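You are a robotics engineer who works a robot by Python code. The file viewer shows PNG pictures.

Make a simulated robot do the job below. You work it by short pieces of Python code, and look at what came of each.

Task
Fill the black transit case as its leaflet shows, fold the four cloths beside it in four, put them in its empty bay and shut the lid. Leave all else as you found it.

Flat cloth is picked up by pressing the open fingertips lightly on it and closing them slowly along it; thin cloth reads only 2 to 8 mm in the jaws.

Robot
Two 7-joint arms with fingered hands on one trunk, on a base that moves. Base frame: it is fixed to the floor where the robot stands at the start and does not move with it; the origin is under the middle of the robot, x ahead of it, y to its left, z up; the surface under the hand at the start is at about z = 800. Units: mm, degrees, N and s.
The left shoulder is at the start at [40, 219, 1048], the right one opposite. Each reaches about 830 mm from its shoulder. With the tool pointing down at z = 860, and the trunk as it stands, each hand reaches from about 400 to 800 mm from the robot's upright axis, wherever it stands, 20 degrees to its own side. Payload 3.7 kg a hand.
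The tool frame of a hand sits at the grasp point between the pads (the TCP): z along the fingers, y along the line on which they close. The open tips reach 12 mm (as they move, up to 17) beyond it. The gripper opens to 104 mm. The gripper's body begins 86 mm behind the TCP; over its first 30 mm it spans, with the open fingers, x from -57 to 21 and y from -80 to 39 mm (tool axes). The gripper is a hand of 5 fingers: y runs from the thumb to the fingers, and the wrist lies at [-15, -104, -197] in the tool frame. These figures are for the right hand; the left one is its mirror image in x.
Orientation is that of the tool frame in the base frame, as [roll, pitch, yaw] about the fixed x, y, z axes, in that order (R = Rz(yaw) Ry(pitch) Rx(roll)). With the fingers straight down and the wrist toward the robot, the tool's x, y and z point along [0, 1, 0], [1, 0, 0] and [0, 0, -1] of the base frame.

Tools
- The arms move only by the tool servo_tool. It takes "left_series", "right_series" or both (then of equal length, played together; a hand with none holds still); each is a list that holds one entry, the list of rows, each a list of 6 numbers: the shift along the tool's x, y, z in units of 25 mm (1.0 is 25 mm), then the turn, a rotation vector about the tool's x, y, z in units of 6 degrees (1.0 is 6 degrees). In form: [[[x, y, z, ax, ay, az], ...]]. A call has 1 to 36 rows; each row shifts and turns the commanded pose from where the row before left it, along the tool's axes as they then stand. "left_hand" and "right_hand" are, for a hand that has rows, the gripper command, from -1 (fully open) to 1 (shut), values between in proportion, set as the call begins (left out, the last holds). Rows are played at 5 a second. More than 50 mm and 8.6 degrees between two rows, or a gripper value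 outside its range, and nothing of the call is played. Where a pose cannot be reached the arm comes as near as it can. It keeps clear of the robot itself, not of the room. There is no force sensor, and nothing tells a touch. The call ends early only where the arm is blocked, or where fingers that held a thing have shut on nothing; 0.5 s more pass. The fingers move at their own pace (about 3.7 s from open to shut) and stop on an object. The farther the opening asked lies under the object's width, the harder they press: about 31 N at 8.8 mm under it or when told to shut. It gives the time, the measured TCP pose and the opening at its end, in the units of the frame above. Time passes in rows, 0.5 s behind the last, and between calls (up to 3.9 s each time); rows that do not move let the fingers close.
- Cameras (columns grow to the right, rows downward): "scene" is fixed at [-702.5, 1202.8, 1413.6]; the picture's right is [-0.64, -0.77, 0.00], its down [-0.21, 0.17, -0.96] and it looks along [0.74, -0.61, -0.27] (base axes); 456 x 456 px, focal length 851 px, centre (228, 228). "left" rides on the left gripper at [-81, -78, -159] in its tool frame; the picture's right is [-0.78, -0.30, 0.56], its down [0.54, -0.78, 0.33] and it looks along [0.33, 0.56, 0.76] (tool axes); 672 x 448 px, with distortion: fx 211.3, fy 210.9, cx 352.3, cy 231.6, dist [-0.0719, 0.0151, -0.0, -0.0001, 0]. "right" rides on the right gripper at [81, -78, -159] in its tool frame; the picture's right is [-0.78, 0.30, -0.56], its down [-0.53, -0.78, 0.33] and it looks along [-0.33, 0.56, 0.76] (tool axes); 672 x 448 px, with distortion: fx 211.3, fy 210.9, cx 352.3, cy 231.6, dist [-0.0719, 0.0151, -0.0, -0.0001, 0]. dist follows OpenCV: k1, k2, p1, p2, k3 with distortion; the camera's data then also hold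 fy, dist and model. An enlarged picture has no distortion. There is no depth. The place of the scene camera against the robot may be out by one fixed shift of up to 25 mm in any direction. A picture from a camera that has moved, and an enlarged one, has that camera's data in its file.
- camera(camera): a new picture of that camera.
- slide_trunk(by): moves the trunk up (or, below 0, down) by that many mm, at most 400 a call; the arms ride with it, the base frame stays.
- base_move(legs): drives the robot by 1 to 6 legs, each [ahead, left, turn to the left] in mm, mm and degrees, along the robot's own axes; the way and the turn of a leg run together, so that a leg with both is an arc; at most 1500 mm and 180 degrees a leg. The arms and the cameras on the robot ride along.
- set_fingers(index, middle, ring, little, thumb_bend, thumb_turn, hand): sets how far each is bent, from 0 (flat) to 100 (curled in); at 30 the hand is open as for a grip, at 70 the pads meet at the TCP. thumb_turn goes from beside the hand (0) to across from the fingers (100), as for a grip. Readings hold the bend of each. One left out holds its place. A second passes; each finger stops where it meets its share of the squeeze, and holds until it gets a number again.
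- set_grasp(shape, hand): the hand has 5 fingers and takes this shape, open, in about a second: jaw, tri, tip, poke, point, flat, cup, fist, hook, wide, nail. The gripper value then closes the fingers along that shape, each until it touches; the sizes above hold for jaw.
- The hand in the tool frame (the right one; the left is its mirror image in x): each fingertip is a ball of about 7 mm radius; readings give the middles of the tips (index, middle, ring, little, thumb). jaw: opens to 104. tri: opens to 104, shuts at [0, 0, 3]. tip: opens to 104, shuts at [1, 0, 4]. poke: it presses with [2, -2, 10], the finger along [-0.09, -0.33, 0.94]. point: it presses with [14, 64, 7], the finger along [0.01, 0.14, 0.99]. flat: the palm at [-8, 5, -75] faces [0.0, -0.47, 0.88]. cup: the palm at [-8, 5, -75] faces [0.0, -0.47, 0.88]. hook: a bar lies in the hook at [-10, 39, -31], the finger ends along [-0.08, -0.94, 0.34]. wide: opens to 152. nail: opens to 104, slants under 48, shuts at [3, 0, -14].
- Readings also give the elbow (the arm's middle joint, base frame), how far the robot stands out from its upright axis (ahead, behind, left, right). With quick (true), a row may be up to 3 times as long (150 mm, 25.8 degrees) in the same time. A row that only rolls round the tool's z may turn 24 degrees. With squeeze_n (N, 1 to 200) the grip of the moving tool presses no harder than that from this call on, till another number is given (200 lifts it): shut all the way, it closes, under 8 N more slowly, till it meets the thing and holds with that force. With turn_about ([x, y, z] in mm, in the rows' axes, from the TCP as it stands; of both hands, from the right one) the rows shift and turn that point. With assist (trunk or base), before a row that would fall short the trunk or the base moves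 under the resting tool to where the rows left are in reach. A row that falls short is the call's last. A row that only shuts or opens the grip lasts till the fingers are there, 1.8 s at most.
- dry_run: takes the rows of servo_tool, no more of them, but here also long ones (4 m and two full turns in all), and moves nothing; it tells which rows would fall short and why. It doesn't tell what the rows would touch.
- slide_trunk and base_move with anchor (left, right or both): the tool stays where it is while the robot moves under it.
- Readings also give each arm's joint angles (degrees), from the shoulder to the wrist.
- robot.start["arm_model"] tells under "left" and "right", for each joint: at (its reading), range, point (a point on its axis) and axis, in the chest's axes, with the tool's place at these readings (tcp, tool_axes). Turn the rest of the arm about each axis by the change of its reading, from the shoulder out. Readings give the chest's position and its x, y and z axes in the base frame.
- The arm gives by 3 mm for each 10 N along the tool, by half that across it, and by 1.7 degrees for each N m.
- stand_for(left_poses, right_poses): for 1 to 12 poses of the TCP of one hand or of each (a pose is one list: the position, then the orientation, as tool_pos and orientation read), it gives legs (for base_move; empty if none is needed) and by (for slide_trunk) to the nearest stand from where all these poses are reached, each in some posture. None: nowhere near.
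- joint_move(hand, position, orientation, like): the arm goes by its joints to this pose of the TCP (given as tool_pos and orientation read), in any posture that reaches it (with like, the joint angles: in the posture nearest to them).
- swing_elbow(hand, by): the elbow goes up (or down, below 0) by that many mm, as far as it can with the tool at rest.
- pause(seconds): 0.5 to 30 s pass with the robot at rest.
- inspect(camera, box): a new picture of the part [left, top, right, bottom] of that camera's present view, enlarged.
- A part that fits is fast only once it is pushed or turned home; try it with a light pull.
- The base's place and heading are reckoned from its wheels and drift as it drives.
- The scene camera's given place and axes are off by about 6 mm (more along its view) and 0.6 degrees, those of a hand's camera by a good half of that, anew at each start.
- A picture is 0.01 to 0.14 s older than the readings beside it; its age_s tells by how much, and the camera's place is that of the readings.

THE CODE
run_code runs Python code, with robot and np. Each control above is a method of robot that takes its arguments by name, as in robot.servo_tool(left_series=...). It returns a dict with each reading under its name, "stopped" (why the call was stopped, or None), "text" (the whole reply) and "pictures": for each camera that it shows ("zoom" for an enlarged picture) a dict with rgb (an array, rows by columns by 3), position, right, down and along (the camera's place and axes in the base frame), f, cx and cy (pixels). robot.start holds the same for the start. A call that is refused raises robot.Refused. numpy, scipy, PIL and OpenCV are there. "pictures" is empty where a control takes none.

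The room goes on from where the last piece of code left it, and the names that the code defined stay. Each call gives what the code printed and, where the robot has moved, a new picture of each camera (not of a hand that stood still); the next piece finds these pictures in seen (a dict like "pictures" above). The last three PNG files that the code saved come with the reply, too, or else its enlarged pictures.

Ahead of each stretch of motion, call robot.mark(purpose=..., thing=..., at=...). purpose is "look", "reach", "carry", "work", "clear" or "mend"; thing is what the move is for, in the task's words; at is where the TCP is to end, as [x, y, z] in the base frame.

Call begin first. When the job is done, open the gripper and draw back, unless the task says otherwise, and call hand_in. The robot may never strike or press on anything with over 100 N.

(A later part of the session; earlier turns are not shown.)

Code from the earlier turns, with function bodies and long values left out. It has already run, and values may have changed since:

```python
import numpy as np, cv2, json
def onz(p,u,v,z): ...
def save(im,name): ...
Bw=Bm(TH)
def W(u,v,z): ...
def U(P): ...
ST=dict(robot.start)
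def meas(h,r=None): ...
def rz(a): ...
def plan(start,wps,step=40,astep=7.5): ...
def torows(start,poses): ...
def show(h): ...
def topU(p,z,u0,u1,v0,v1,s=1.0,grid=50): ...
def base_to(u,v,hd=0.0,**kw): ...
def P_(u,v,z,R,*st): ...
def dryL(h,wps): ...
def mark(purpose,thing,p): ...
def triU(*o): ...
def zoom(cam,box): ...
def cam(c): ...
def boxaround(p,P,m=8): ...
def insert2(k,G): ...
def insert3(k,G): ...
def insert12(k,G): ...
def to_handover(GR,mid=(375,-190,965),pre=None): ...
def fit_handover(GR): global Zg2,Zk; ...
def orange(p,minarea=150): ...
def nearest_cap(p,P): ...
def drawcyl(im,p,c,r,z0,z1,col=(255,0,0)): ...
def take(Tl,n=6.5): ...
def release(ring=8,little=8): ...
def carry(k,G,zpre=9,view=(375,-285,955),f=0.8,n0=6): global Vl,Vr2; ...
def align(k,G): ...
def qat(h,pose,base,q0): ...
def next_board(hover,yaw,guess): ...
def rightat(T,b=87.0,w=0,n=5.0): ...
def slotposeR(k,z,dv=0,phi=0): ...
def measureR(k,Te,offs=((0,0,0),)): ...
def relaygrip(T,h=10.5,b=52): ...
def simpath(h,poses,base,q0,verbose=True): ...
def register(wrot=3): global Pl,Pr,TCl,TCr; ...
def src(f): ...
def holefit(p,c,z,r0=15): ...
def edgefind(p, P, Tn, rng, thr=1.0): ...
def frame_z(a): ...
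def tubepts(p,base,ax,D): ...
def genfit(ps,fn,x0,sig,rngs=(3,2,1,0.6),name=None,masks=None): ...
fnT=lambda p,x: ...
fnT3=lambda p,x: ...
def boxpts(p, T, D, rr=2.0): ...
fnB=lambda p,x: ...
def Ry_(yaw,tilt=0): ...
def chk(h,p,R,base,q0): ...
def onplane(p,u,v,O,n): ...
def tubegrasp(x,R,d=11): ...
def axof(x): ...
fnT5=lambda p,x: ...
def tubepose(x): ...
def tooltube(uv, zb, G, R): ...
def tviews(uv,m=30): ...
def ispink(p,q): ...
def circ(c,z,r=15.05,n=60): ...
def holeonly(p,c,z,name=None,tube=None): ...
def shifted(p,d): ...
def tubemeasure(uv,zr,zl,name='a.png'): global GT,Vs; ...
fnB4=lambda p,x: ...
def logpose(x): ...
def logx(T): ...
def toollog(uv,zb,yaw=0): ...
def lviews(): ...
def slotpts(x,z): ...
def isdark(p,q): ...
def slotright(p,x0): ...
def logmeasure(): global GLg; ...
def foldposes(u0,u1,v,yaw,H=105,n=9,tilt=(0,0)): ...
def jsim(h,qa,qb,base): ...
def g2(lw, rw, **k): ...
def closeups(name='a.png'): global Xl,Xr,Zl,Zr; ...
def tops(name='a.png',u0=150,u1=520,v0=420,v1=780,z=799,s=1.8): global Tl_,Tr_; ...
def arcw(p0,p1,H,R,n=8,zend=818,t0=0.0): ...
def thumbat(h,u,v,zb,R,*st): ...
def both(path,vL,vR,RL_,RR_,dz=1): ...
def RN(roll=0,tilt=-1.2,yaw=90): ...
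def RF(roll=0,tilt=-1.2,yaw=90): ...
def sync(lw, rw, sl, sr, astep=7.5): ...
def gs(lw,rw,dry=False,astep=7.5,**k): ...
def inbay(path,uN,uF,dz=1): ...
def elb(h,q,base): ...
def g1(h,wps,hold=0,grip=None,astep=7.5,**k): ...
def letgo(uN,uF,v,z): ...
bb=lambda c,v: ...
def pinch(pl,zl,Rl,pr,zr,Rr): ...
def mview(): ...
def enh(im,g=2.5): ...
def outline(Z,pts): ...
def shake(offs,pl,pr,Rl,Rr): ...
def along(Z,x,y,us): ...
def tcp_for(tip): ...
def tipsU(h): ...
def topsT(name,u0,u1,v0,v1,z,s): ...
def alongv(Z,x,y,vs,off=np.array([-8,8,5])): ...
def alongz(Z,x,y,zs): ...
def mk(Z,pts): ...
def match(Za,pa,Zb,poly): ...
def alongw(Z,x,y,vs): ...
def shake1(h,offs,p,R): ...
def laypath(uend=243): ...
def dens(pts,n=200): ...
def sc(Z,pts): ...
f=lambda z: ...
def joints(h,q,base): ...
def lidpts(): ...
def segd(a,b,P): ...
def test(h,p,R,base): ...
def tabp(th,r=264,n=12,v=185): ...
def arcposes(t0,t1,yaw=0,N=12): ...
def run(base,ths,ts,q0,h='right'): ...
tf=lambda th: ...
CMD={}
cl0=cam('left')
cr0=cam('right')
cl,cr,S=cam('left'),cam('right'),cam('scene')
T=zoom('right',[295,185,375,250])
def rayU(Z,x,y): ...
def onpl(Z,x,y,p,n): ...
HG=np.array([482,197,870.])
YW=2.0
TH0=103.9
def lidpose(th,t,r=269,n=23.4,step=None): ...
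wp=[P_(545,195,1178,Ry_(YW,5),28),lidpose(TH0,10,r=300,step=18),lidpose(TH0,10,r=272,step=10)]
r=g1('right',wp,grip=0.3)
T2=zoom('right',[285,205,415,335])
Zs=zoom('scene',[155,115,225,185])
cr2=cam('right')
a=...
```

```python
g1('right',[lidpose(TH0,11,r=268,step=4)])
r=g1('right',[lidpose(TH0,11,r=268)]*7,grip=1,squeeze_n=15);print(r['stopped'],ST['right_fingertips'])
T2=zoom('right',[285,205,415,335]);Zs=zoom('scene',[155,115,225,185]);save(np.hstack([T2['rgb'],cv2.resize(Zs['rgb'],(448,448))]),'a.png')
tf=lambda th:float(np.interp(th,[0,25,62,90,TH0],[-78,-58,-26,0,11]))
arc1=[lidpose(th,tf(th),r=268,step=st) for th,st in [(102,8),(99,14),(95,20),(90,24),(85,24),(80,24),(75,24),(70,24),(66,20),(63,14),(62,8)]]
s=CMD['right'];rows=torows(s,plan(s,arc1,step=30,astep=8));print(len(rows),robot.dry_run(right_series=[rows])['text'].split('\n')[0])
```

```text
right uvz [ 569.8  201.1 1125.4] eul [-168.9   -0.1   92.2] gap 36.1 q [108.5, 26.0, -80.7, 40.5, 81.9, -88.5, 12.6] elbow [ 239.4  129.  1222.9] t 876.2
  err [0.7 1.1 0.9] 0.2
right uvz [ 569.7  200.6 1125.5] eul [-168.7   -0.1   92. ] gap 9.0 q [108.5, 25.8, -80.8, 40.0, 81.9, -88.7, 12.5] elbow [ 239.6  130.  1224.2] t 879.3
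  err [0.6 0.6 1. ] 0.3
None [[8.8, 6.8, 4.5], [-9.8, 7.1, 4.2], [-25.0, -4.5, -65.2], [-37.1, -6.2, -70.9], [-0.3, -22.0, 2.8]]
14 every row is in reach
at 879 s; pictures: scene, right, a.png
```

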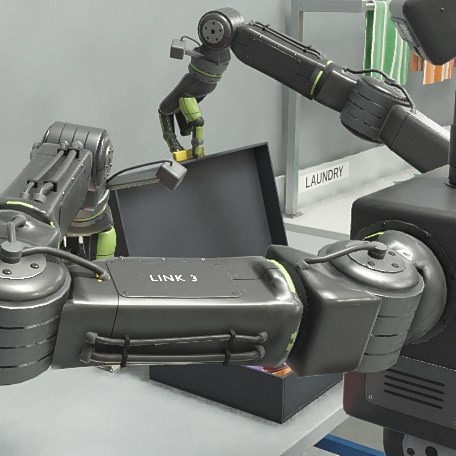

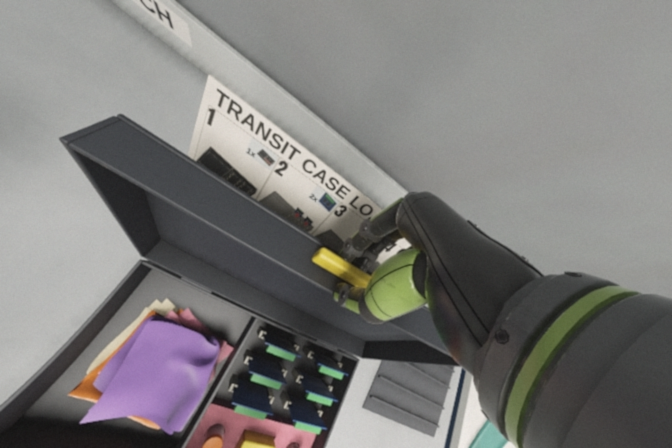

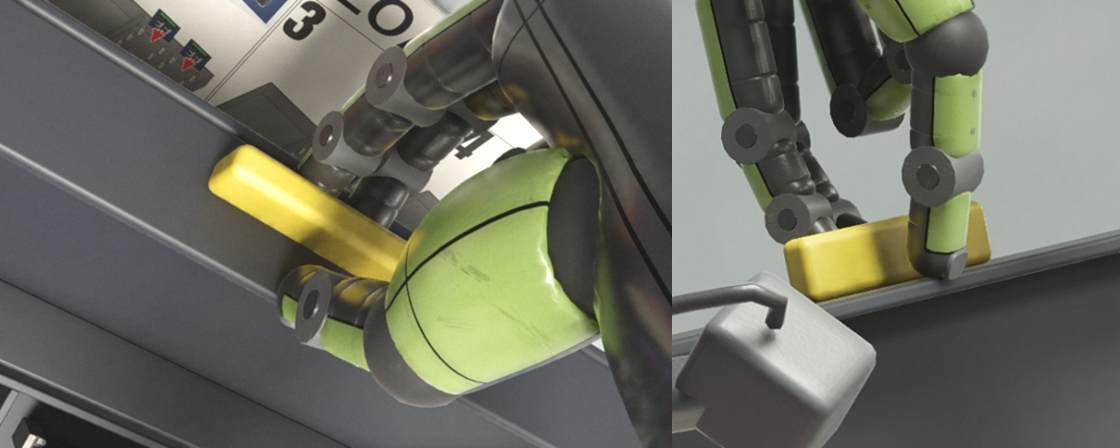

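```python
r=g1('right',[lidpose(TH0,10,r=270.5)]*4,grip=1);print(r['stopped'],ST['right_fingertips'])
T2=zoom('right',[285,205,415,335]);Zs=zoom('scene',[155,115,225,185]);save(np.hstack([T2['rgb'],cv2.resize(Zs['rgb'],(448,448))]),'a.png')
```

```text
right uvz [ 570.1  200.5 1125.9] eul [-169.6   -0.1   91.9] gap 8.5 q [108.4, 26.7, -80.7, 41.9, 81.6, -88.0, 13.6] elbow [ 238.2  125.  1221.9] t 880.2
  err [ 0.4  0.5 -1.1] 0.4
None [[8.8, 6.8, 4.5], [-9.8, 7.1, 4.2], [-25.4, -5.4, -65.5], [-36.8, -4.6, -71.6], [-0.3, -22.0, 2.8]]
at 880 s; pictures: scene, a.png
```

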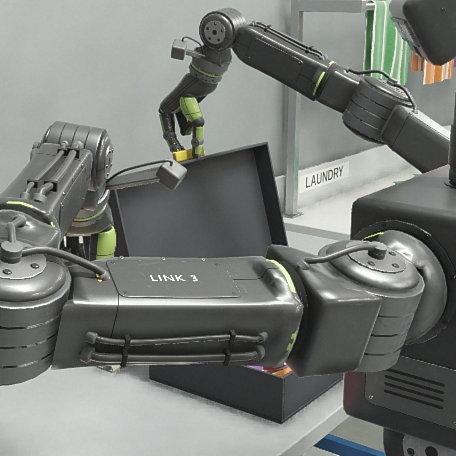

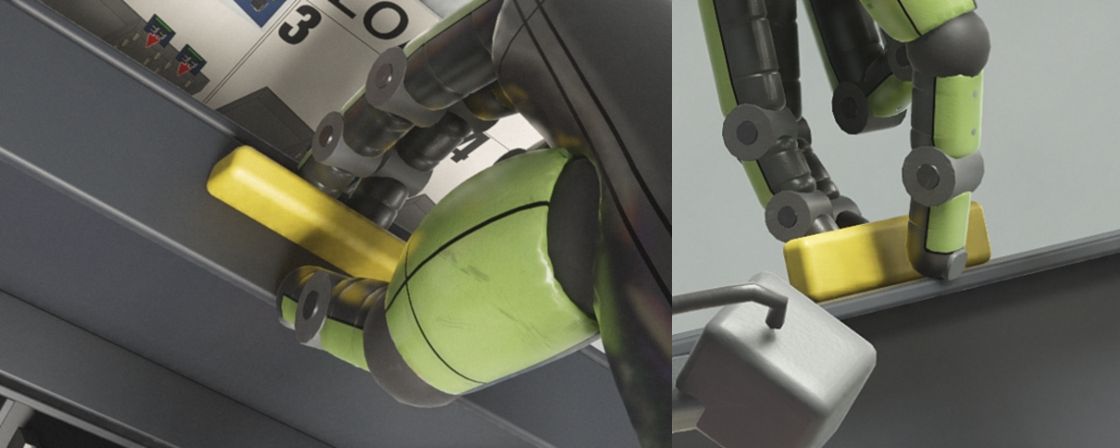

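```python
mark('work','lid',(375,193,1118))
arcA=[lidpose(th,tf(th),r=269,step=st) for th,st in [(102,8),(99,14),(95,20),(90,22),(86,18),(84,10)]]
r=g1('right',arcA);print(r['stopped'],ST['right_fingertips'],ST['right_finger_gap'])
T2=zoom('right',[285,205,415,335]);S=cam('scene');Zs=zoom('scene',boxaround(S,[meas('right')[0]+np.array(d) for d in ([-45,-45,-45],[45,45,45],[45,-45,-45],[-45,45,45])],2));save(np.hstack([T2['rgb'],cv2.resize(Zs['rgb'],(448,448))]),'a.png')
```

```text
right uvz [ 476.7  198.6 1142.6] eul [174.2  -0.2  92.2] gap 5.2 q [111.1, 53.8, -81.1, 93.9, 77.7, -81.3, 38.7] elbow [ 151.4    4.2 1202. ] t 882.6
  err [-0.5  1.7  2.6] 0.4
None [[8.7, 4.1, 3.7], [-9.7, 4.1, 3.4], [-25.4, -5.4, -65.5], [-36.8, -4.6, -71.6], [0.4, -14.9, 1.9]] 5.2
at 883 s; pictures: scene, right, a.png
```

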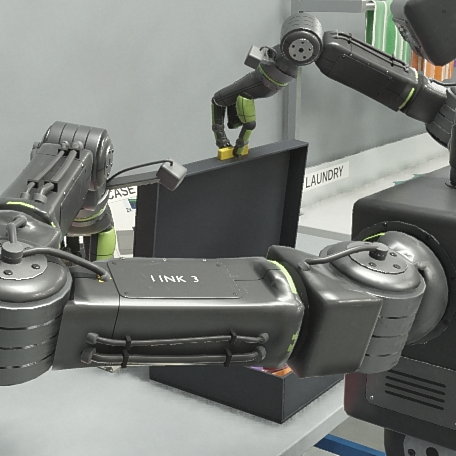

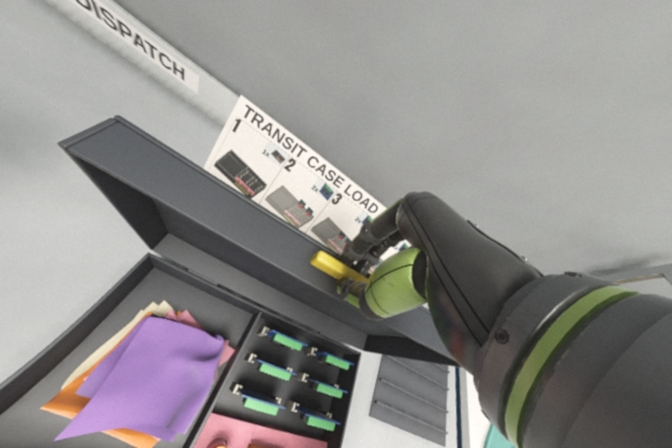

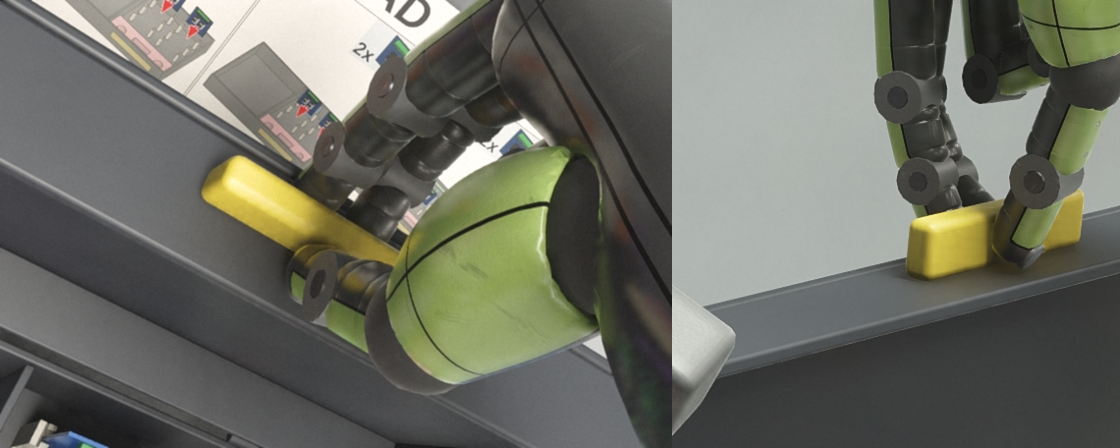

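```python
arcB=[lidpose(th,tf(th),r=271.5,step=st) for th,st in [(81,12),(76,22),(71,22),(66,20),(63,14),(62,8)]]
s=CMD['right'];rows=torows(s,plan(s,arcB,step=30,astep=8));t=robot.dry_run(right_series=[rows])['text'].split('\n')[0];print(t)
if 'every row' in t:
    r=g1('right',arcB);print(r['stopped'],ST['right_fingertips'],ST['right_finger_gap'])
T2=zoom('right',[285,205,415,335]);save(T2['rgb'],'b.png')
save(np.hstack([topU(p,0,-1100,300,-200,1100,0.4,grid=200) for p in (cl0,cr0,cam('left'))]),'a.png')
```

```text
every row is in reach
right uvz [ 374.4  194.8 1122.2] eul [153.7   0.1  92.3] gap 3.4 q [106.8, 78.4, -77.0, 134.2, 60.8, -72.2, 58.1] elbow [  41.   -58.6 1155. ] t 885.3
  err [-0.8  1.5  1.5] 0.4
None [[10.9, 3.4, 3.6], [-8.3, 3.8, 4.5], [-25.4, -5.4, -65.5], [-36.8, -4.6, -71.6], [1.2, -15.7, 2.8]] 3.4
at 885 s; pictures: scene, right, b.png, a.png
```

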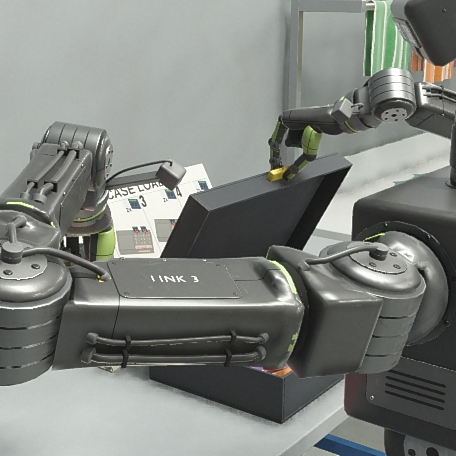

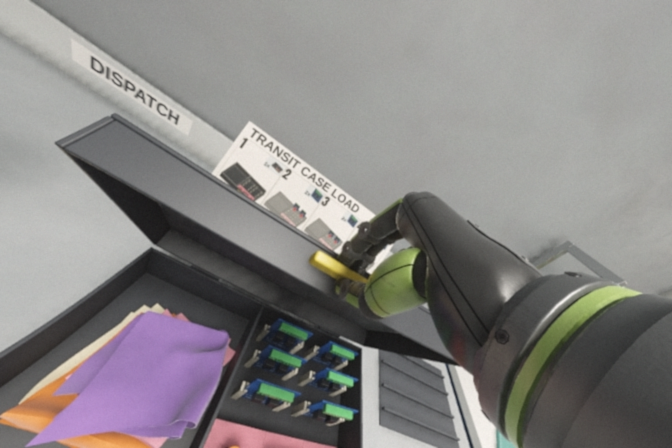

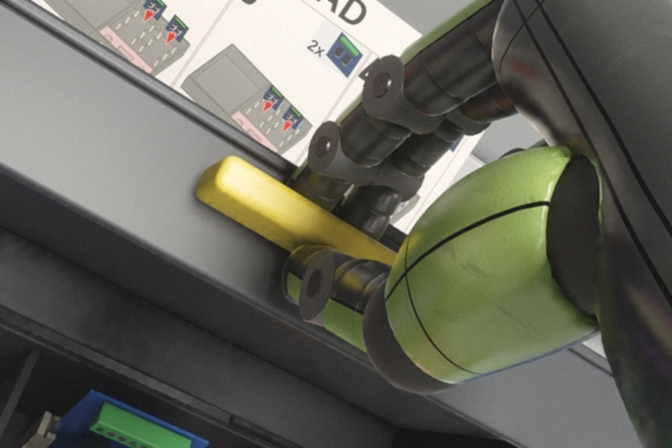

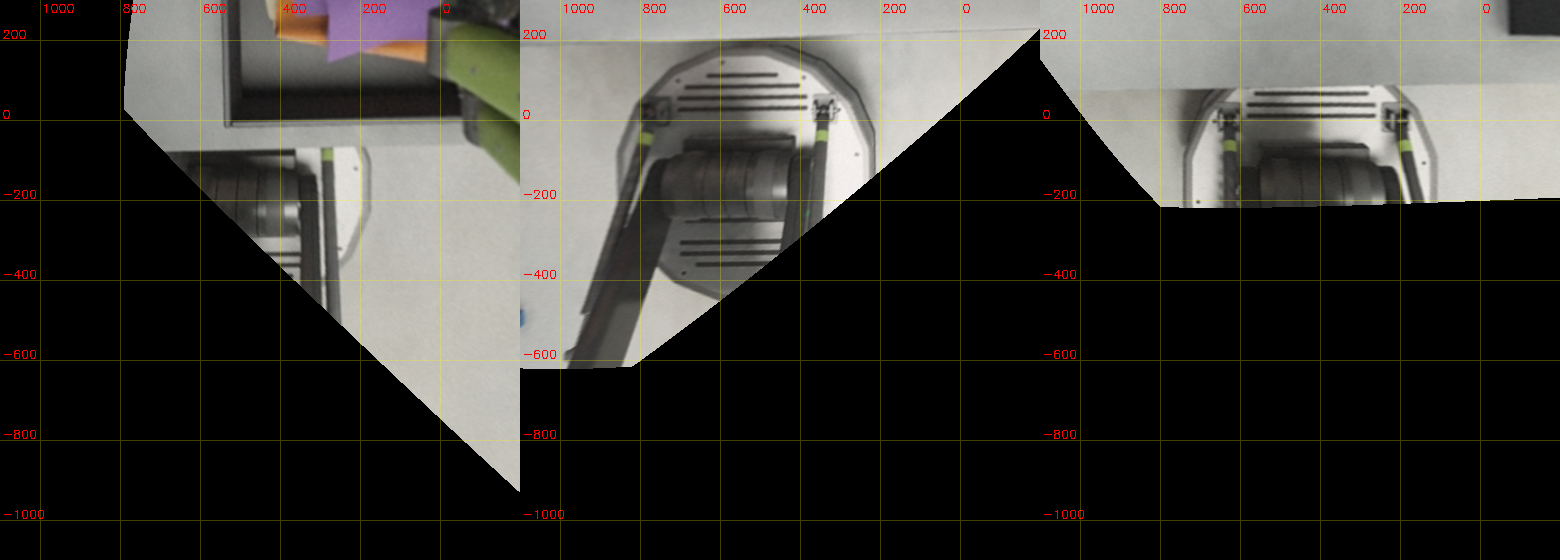

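```python
def fake(h,p,R,ref):
    s=1 if h=='right' else -1
    RW=Bw@R;q=dict(ref);q['position']=W(*p)+RW@np.array([81*s,-78,-159])
    ax={'right':([-0.78,0.30,-0.56],[-0.53,-0.78,0.33],[-0.33,0.56,0.76]),'left':([-0.78,-0.30,0.56],[0.54,-0.78,0.33],[0.33,0.56,0.76])}[h]
    q['right'],q['down'],q['along']=[RW@np.array(a) for a in ax];return q
f1=fake('right',(391.9,651,840.1),RF(-3,-0.6),cr0)
print([U(onz(f1,*px,0)).round() for px in [(88,92),(198,47),(0,0),(0,60),(0,150)]])
f2=fake('right',(315,482,995),RF(-16,-0.6),cr0)
print([U(onz(f2,*px,0)).round() for px in [(88,40),(203,12),(0,0),(0,60),(0,150),(0,330)]])
f3=fake('left',(457,648.7,992),RN(-4,-0.8),cl0)
print([U(onz(f3,*px,0)).round() for px in [(672,0),(672,100),(672,200),(560,50),(600,120)]])
f4=fake('left',(288.8,487.9,983.6),RN(17,-0.8),cl0)
print([U(onz(f4,*px,0)).round() for px in [(672,0),(672,100),(672,130),(672,300),(672,448)]])
for bu in (-270,-300,-330):
    ths=np.linspace(62,0,8);ps=[lidpose(th,tf(th),r=271.5) for th in ths]
    w,o=simpath('right',[ps[0]]*3+ps,(bu,467,0,1123),ST['right_joint angles']);print(bu,round(w),o[3],o[-1])
print(ST['stands out'])
```

```text
[array([-479., 1113.,    0.]), array([-497., 1729.,   -0.]), array([-775., 1230.,    0.]), array([-619., 1037.,    0.]), array([-405.,  786.,    0.])]
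[array([-473., 1110.,    0.]), array([-490., 1760.,    0.]), array([-574., 1014.,    0.]), array([-452.,  848.,    0.]), array([-271.,  616.,    0.]), array([ 65., 214.,   0.])]
[array([-1248.,  -280.,     0.]), array([-819.,  203.,    0.]), array([-475.,  569.,    0.]), array([-913., -453.,    0.]), array([-634.,  111.,    0.])]
[array([-577., -105.,    0.]), array([-359.,  181.,    0.]), array([-294.,  262.,    0.]), array([ 48., 674.,   0.]), array([314., 973.,   0.])]
-270 12 [101.  53. -81.  93.  56. -58.  45.] [ 40.  65. -93. 111. -81. -81. 134.]
-300 18 [100.  49. -82.  84.  57. -55.  42.] [ 39.  62. -87. 107. -80. -76. 135.]
-330 24 [100.  44. -82.  75.  59. -52.  37.] [ 38.  59. -81. 102. -80. -71. 136.]
[480.0, 370.0, 560.0, 590.0]
at 885 s; pictures: none, as the robot has not moved
```

```python
mark('work','lid',(211,188,899))
base_to(-300,467,0,anchor='right');show('right');show('left');print(ST['right_fingertips'],ST['right_finger_gap'])
T2=zoom('right',[285,205,415,335]);save(T2['rgb'],'b.png')
cr3=cam('right');cl3=cam('left')
save(np.hstack([topU(cl3,870,190,520,100,450,1.8),topU(cr3,870,190,520,100,450,1.8)]),'a.png')
```

```text
None [-401.7, 380.5, 13.7] [-297.7  466.4    0. ] [710.0, 370.0, 560.0, 510.0] [-401.8, 381.9, 1126.0]
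right uvz [ 375.6  195.6 1123. ] eul [153.7  -0.1  91.9] gap 2.7 q [101.3, 49.2, -83.2, 85.0, 57.2, -54.3, 42.9] elbow [ -43.7   19.  1173.1] t 890.0
left uvz [ 124.5  636.7 1034. ] eul [178.9   0.3  44.2] gap 29.5 q [107.8, 63.6, -89.6, 120.9, 96.6, -62.7, 14.5] elbow [-107.   960.2 1175. ] t 890.0
[[9.0, 3.5, 4.5], [-8.3, 3.8, 4.5], [-25.4, -5.4, -65.5], [-36.8, -4.6, -71.6], [1.2, -15.7, 2.8]] 2.7
at 890 s; pictures: scene, left, b.png, a.png
```

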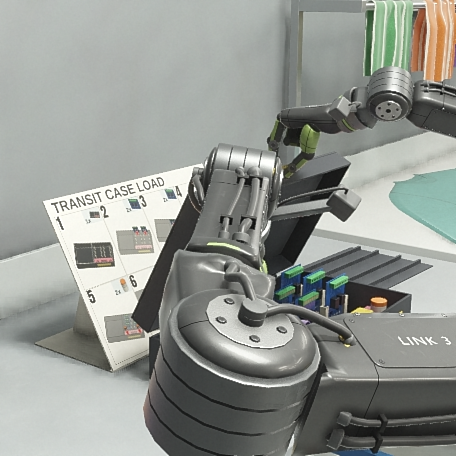

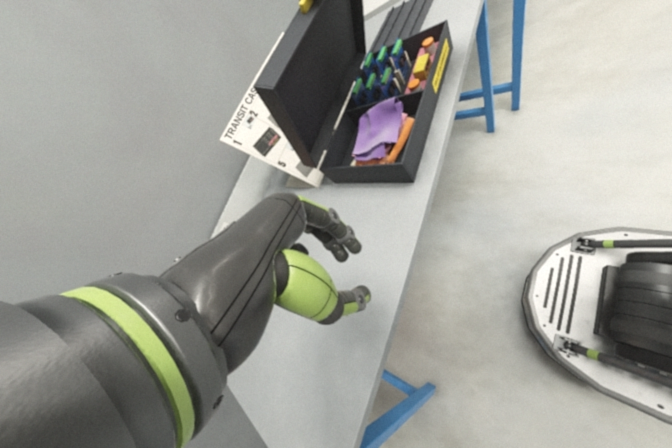

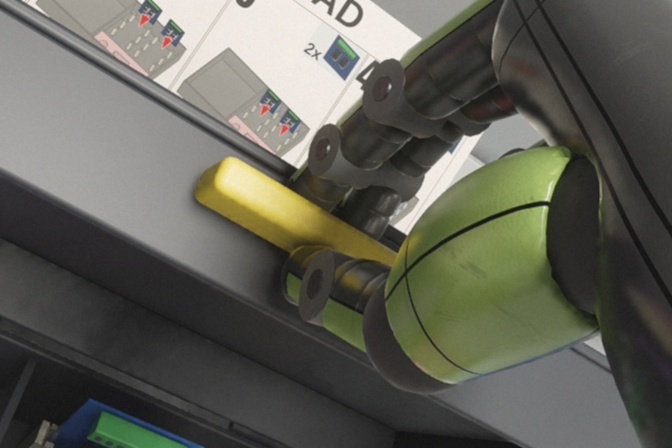

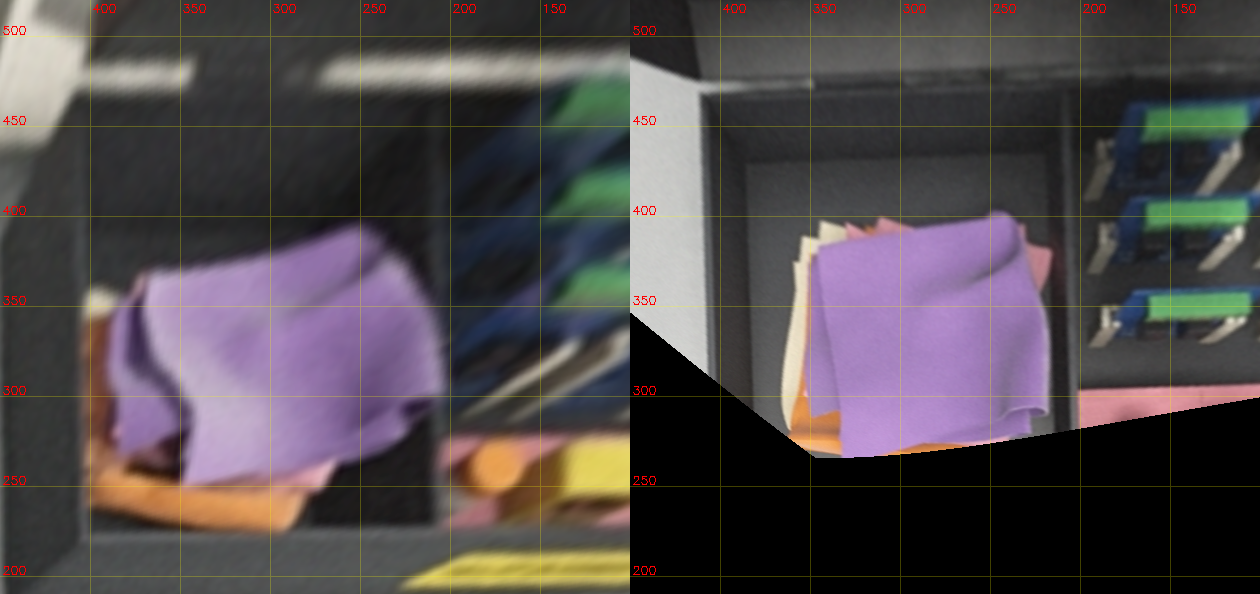

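```python
CMD={}
arcC=[lidpose(th,tf(th),r=272,step=st) for th,st in [(60,10),(56,18),(51,23),(46,23),(41,23),(36,23),(31,23),(26,23),(21,23),(16,22),(12,18),(8,14),(5,10),(3.5,6)]]
s=meas('right');rows=torows(s,plan(s,arcC,step=30,astep=8));t=robot.dry_run(right_series=[rows])['text'].split('\n')[0];print(len(rows),t)
if 'every row' in t:
    r=g1('right',arcC);print(r['stopped'],ST['right_fingertips'],ST['right_finger_gap'])
T2=zoom('right',[200,150,450,400]);D=zoom('left',[310,10,470,200]);save(np.hstack([T2['rgb'],D['rgb']]),'b.png')
```

```text
28 every row is in reach
right uvz [211.1 192.4 910.4] eul [104.6  -0.4  92.6] gap 3.2 q [42.6, 64.9, -88.8, 111.6, -76.2, -73.5, 133.1] elbow [-157.2  -31.9 1013.9] t 896.1
  err [-1.   4.9  0.4] 0.7
None [[7.9, 3.5, 4.3], [-7.8, 3.8, 3.5], [-25.4, -5.4, -65.5], [-36.8, -4.6, -71.6], [0.9, -17.6, 2.3]] 3.2
at 896 s; pictures: scene, right, b.png
```

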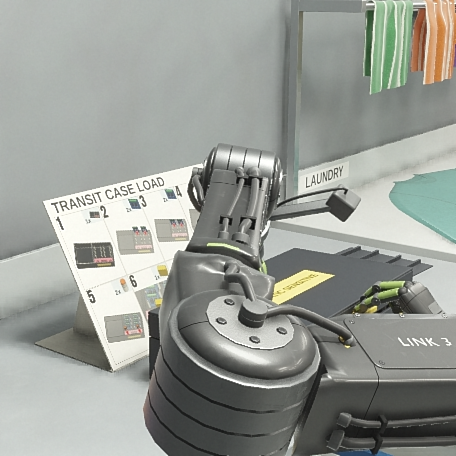

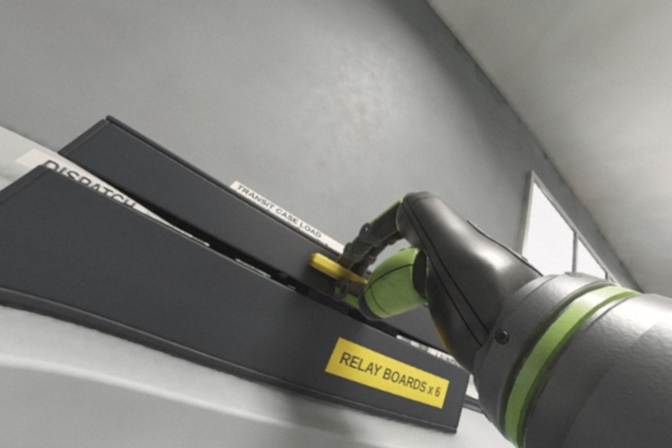

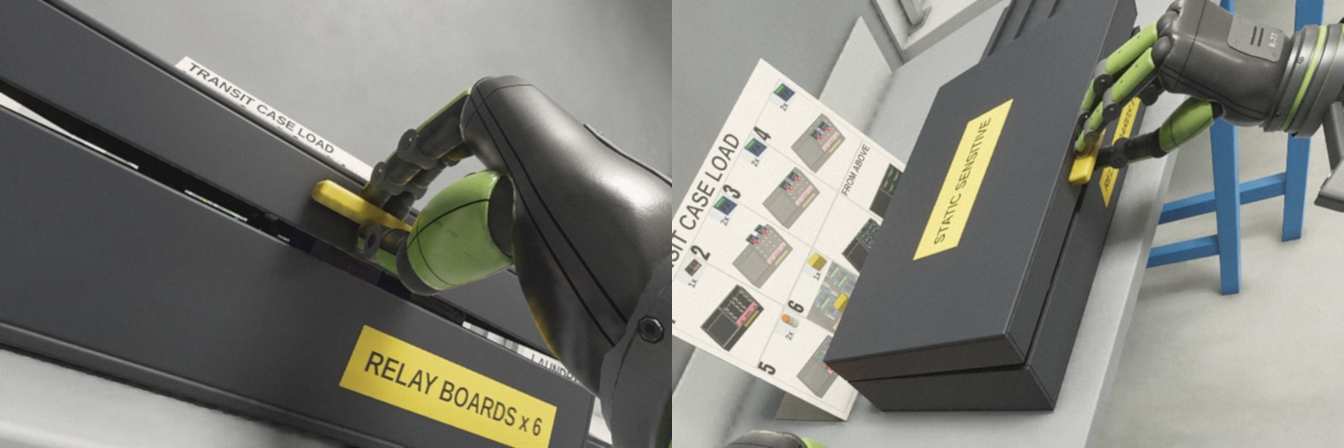

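```python
def lp2(th,t,dv,step=None,r=272):
    p=lidpose(th,t,r=r,step=step);return (p[0]+W(0,dv,0),)+tuple(p[1:])
r=g1('right',[lp2(2.6,-76,4,5),lp2(1.5,-77,4.5,4),lp2(0.7,-77.5,4.5,3)],hold=1);print(r['stopped'],ST['right_fingertips'],ST['right_finger_gap'])
T2=zoom('right',[0,100,480,440]);D=zoom('left',[310,10,470,200]);save(np.hstack([T2['rgb'],D['rgb']]),'b.png')
```

```text
right uvz [209.9 192.9 901.4] eul [101.8  -0.2  92.1] gap 3.4 q [42.3, 62.3, -90.8, 107.8, -79.3, -77.4, 134.8] elbow [-149.3  -24.6 1005.1] t 897.5
  err [-0.6  0.8  4.7] 0.7
None [[8.5, 3.6, 3.8], [-9.3, 4.1, 3.9], [-25.4, -5.4, -65.5], [-36.8, -4.6, -71.6], [-0.4, -15.4, 2.7]] 3.4
at 898 s; pictures: scene, right, b.png
```

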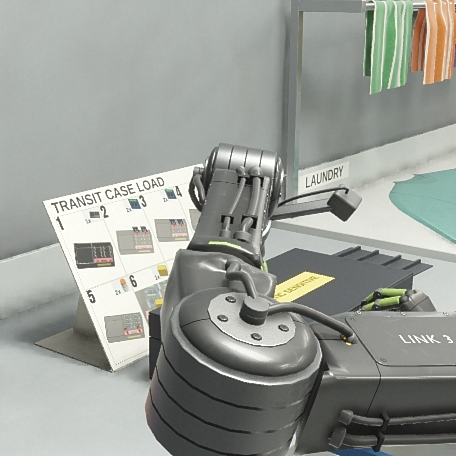

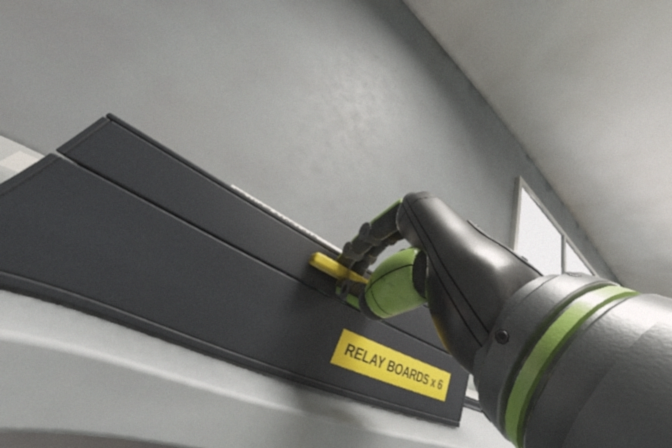

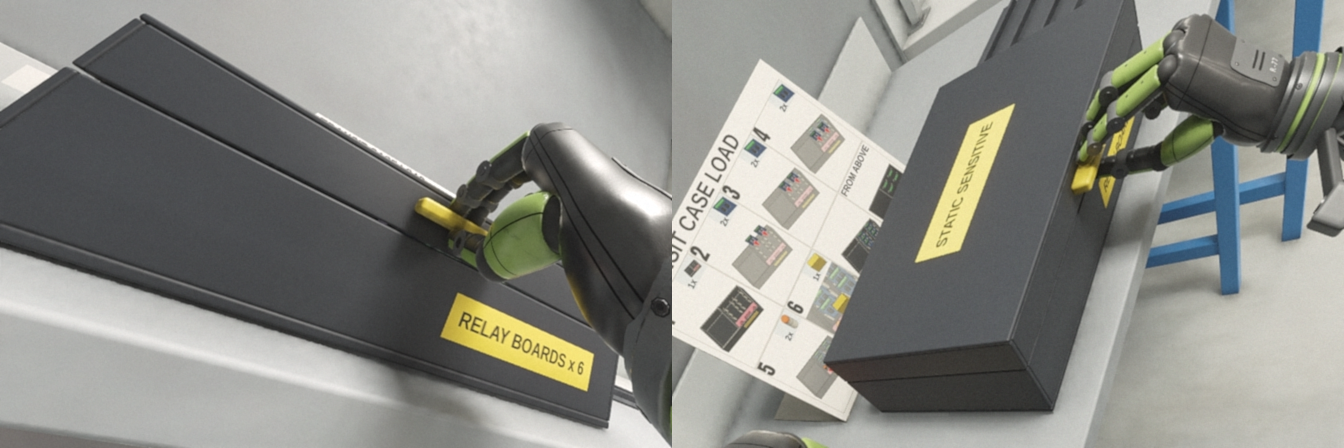

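```python
mark('clear','lid',(110,185,935))
Re=Ry_(YW,-77.5)
wp=[P_(210.5,192.5,899.5,Re),P_(209.5,192.5,899.5,Re),P_(208,192.5,899,Re),P_(205,192.5,899,Re),P_(200,192.5,899,Re),P_(185,192,901,Re,12),P_(150,190,915,Ry_(YW,-73),22),P_(115,186,938,Ry_(YW,-66),24)]
s=CMD['right'];rows=torows(s,plan(s,wp,step=30,astep=8));t=robot.dry_run(right_series=[rows])['text'].split('\n')[0];print(len(rows),t)
if 'every row' in t:
    r=g1('right',wp,grip=0.2);print(r['stopped'],ST['right_finger_gap'])
T2=zoom('right',[60,120,480,440]);D=zoom('left',[310,10,470,200]);save(np.hstack([T2['rgb'],D['rgb']]),'b.png')
```

```text
11 every row is in reach
right uvz [114.2 184.4 938. ] eul [114.2   0.1  91.9] gap 42.1 q [38.1, 81.5, -91.3, 135.8, -71.2, -74.6, 124.1] elbow [-219.8  -63.4 1075. ] t 900.2
  err [-0.8 -1.6  0. ] 0.2
None 42.1
at 900 s; pictures: scene, right, b.png
```

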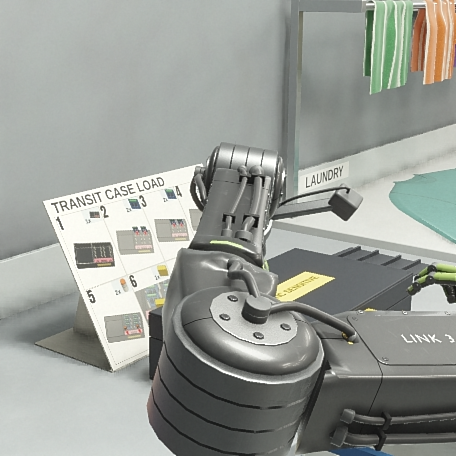

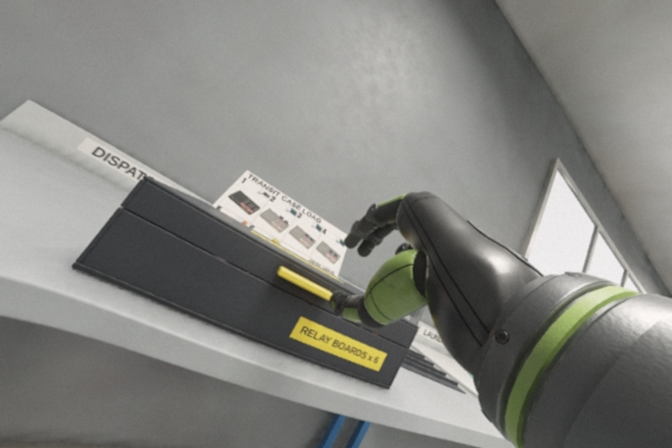

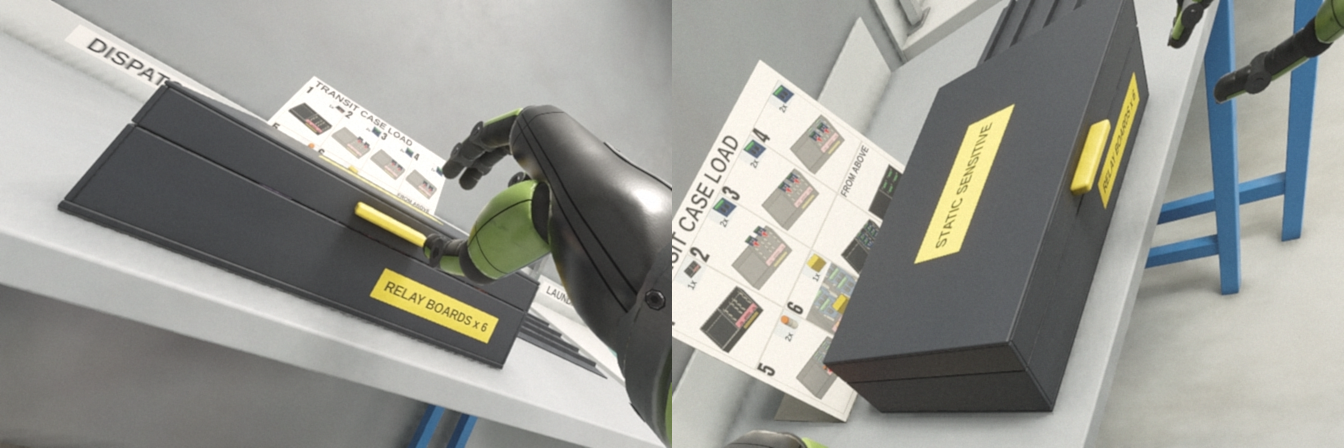

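```python
A=zoom('right',[60,165,220,320]);B=zoom('right',[215,165,350,280]);C=zoom('scene',[35,160,215,375]);D=zoom('left',[215,40,340,190])
f=lambda z:cv2.resize(z['rgb'],(672,520))
save(np.vstack([np.hstack([f(A),f(B)]),np.hstack([f(C),f(D)])]),'a.png')
print(ST['left_finger_gap'],ST['right_finger_gap'])
```

```text
29.5 42.1
at 900 s; pictures: a.png
```

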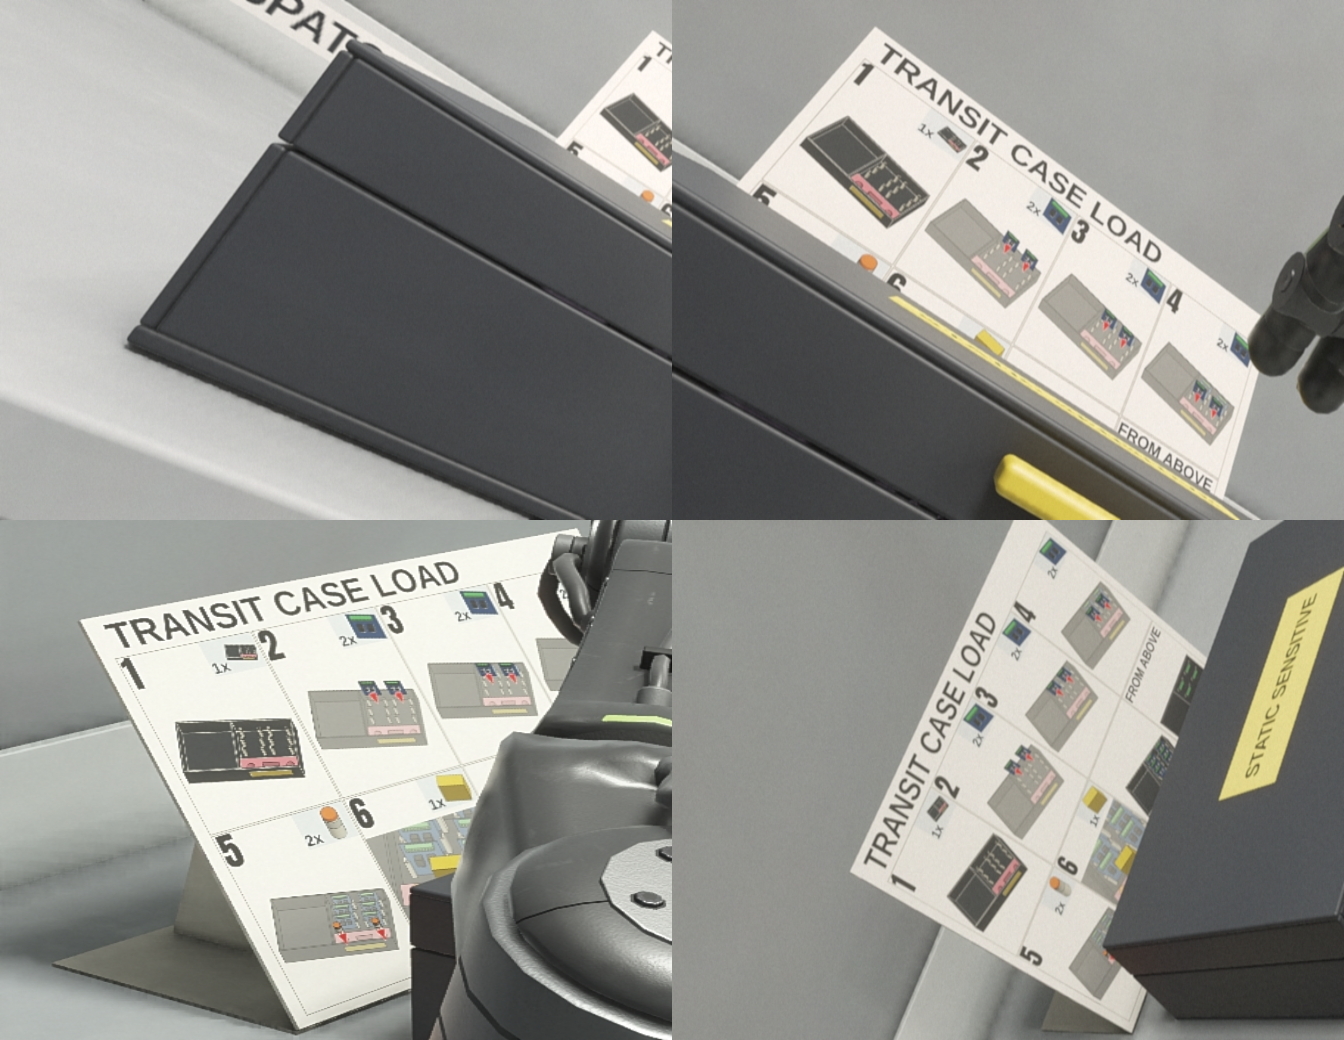

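Request:
hand_in()

```text
Handed in.
```

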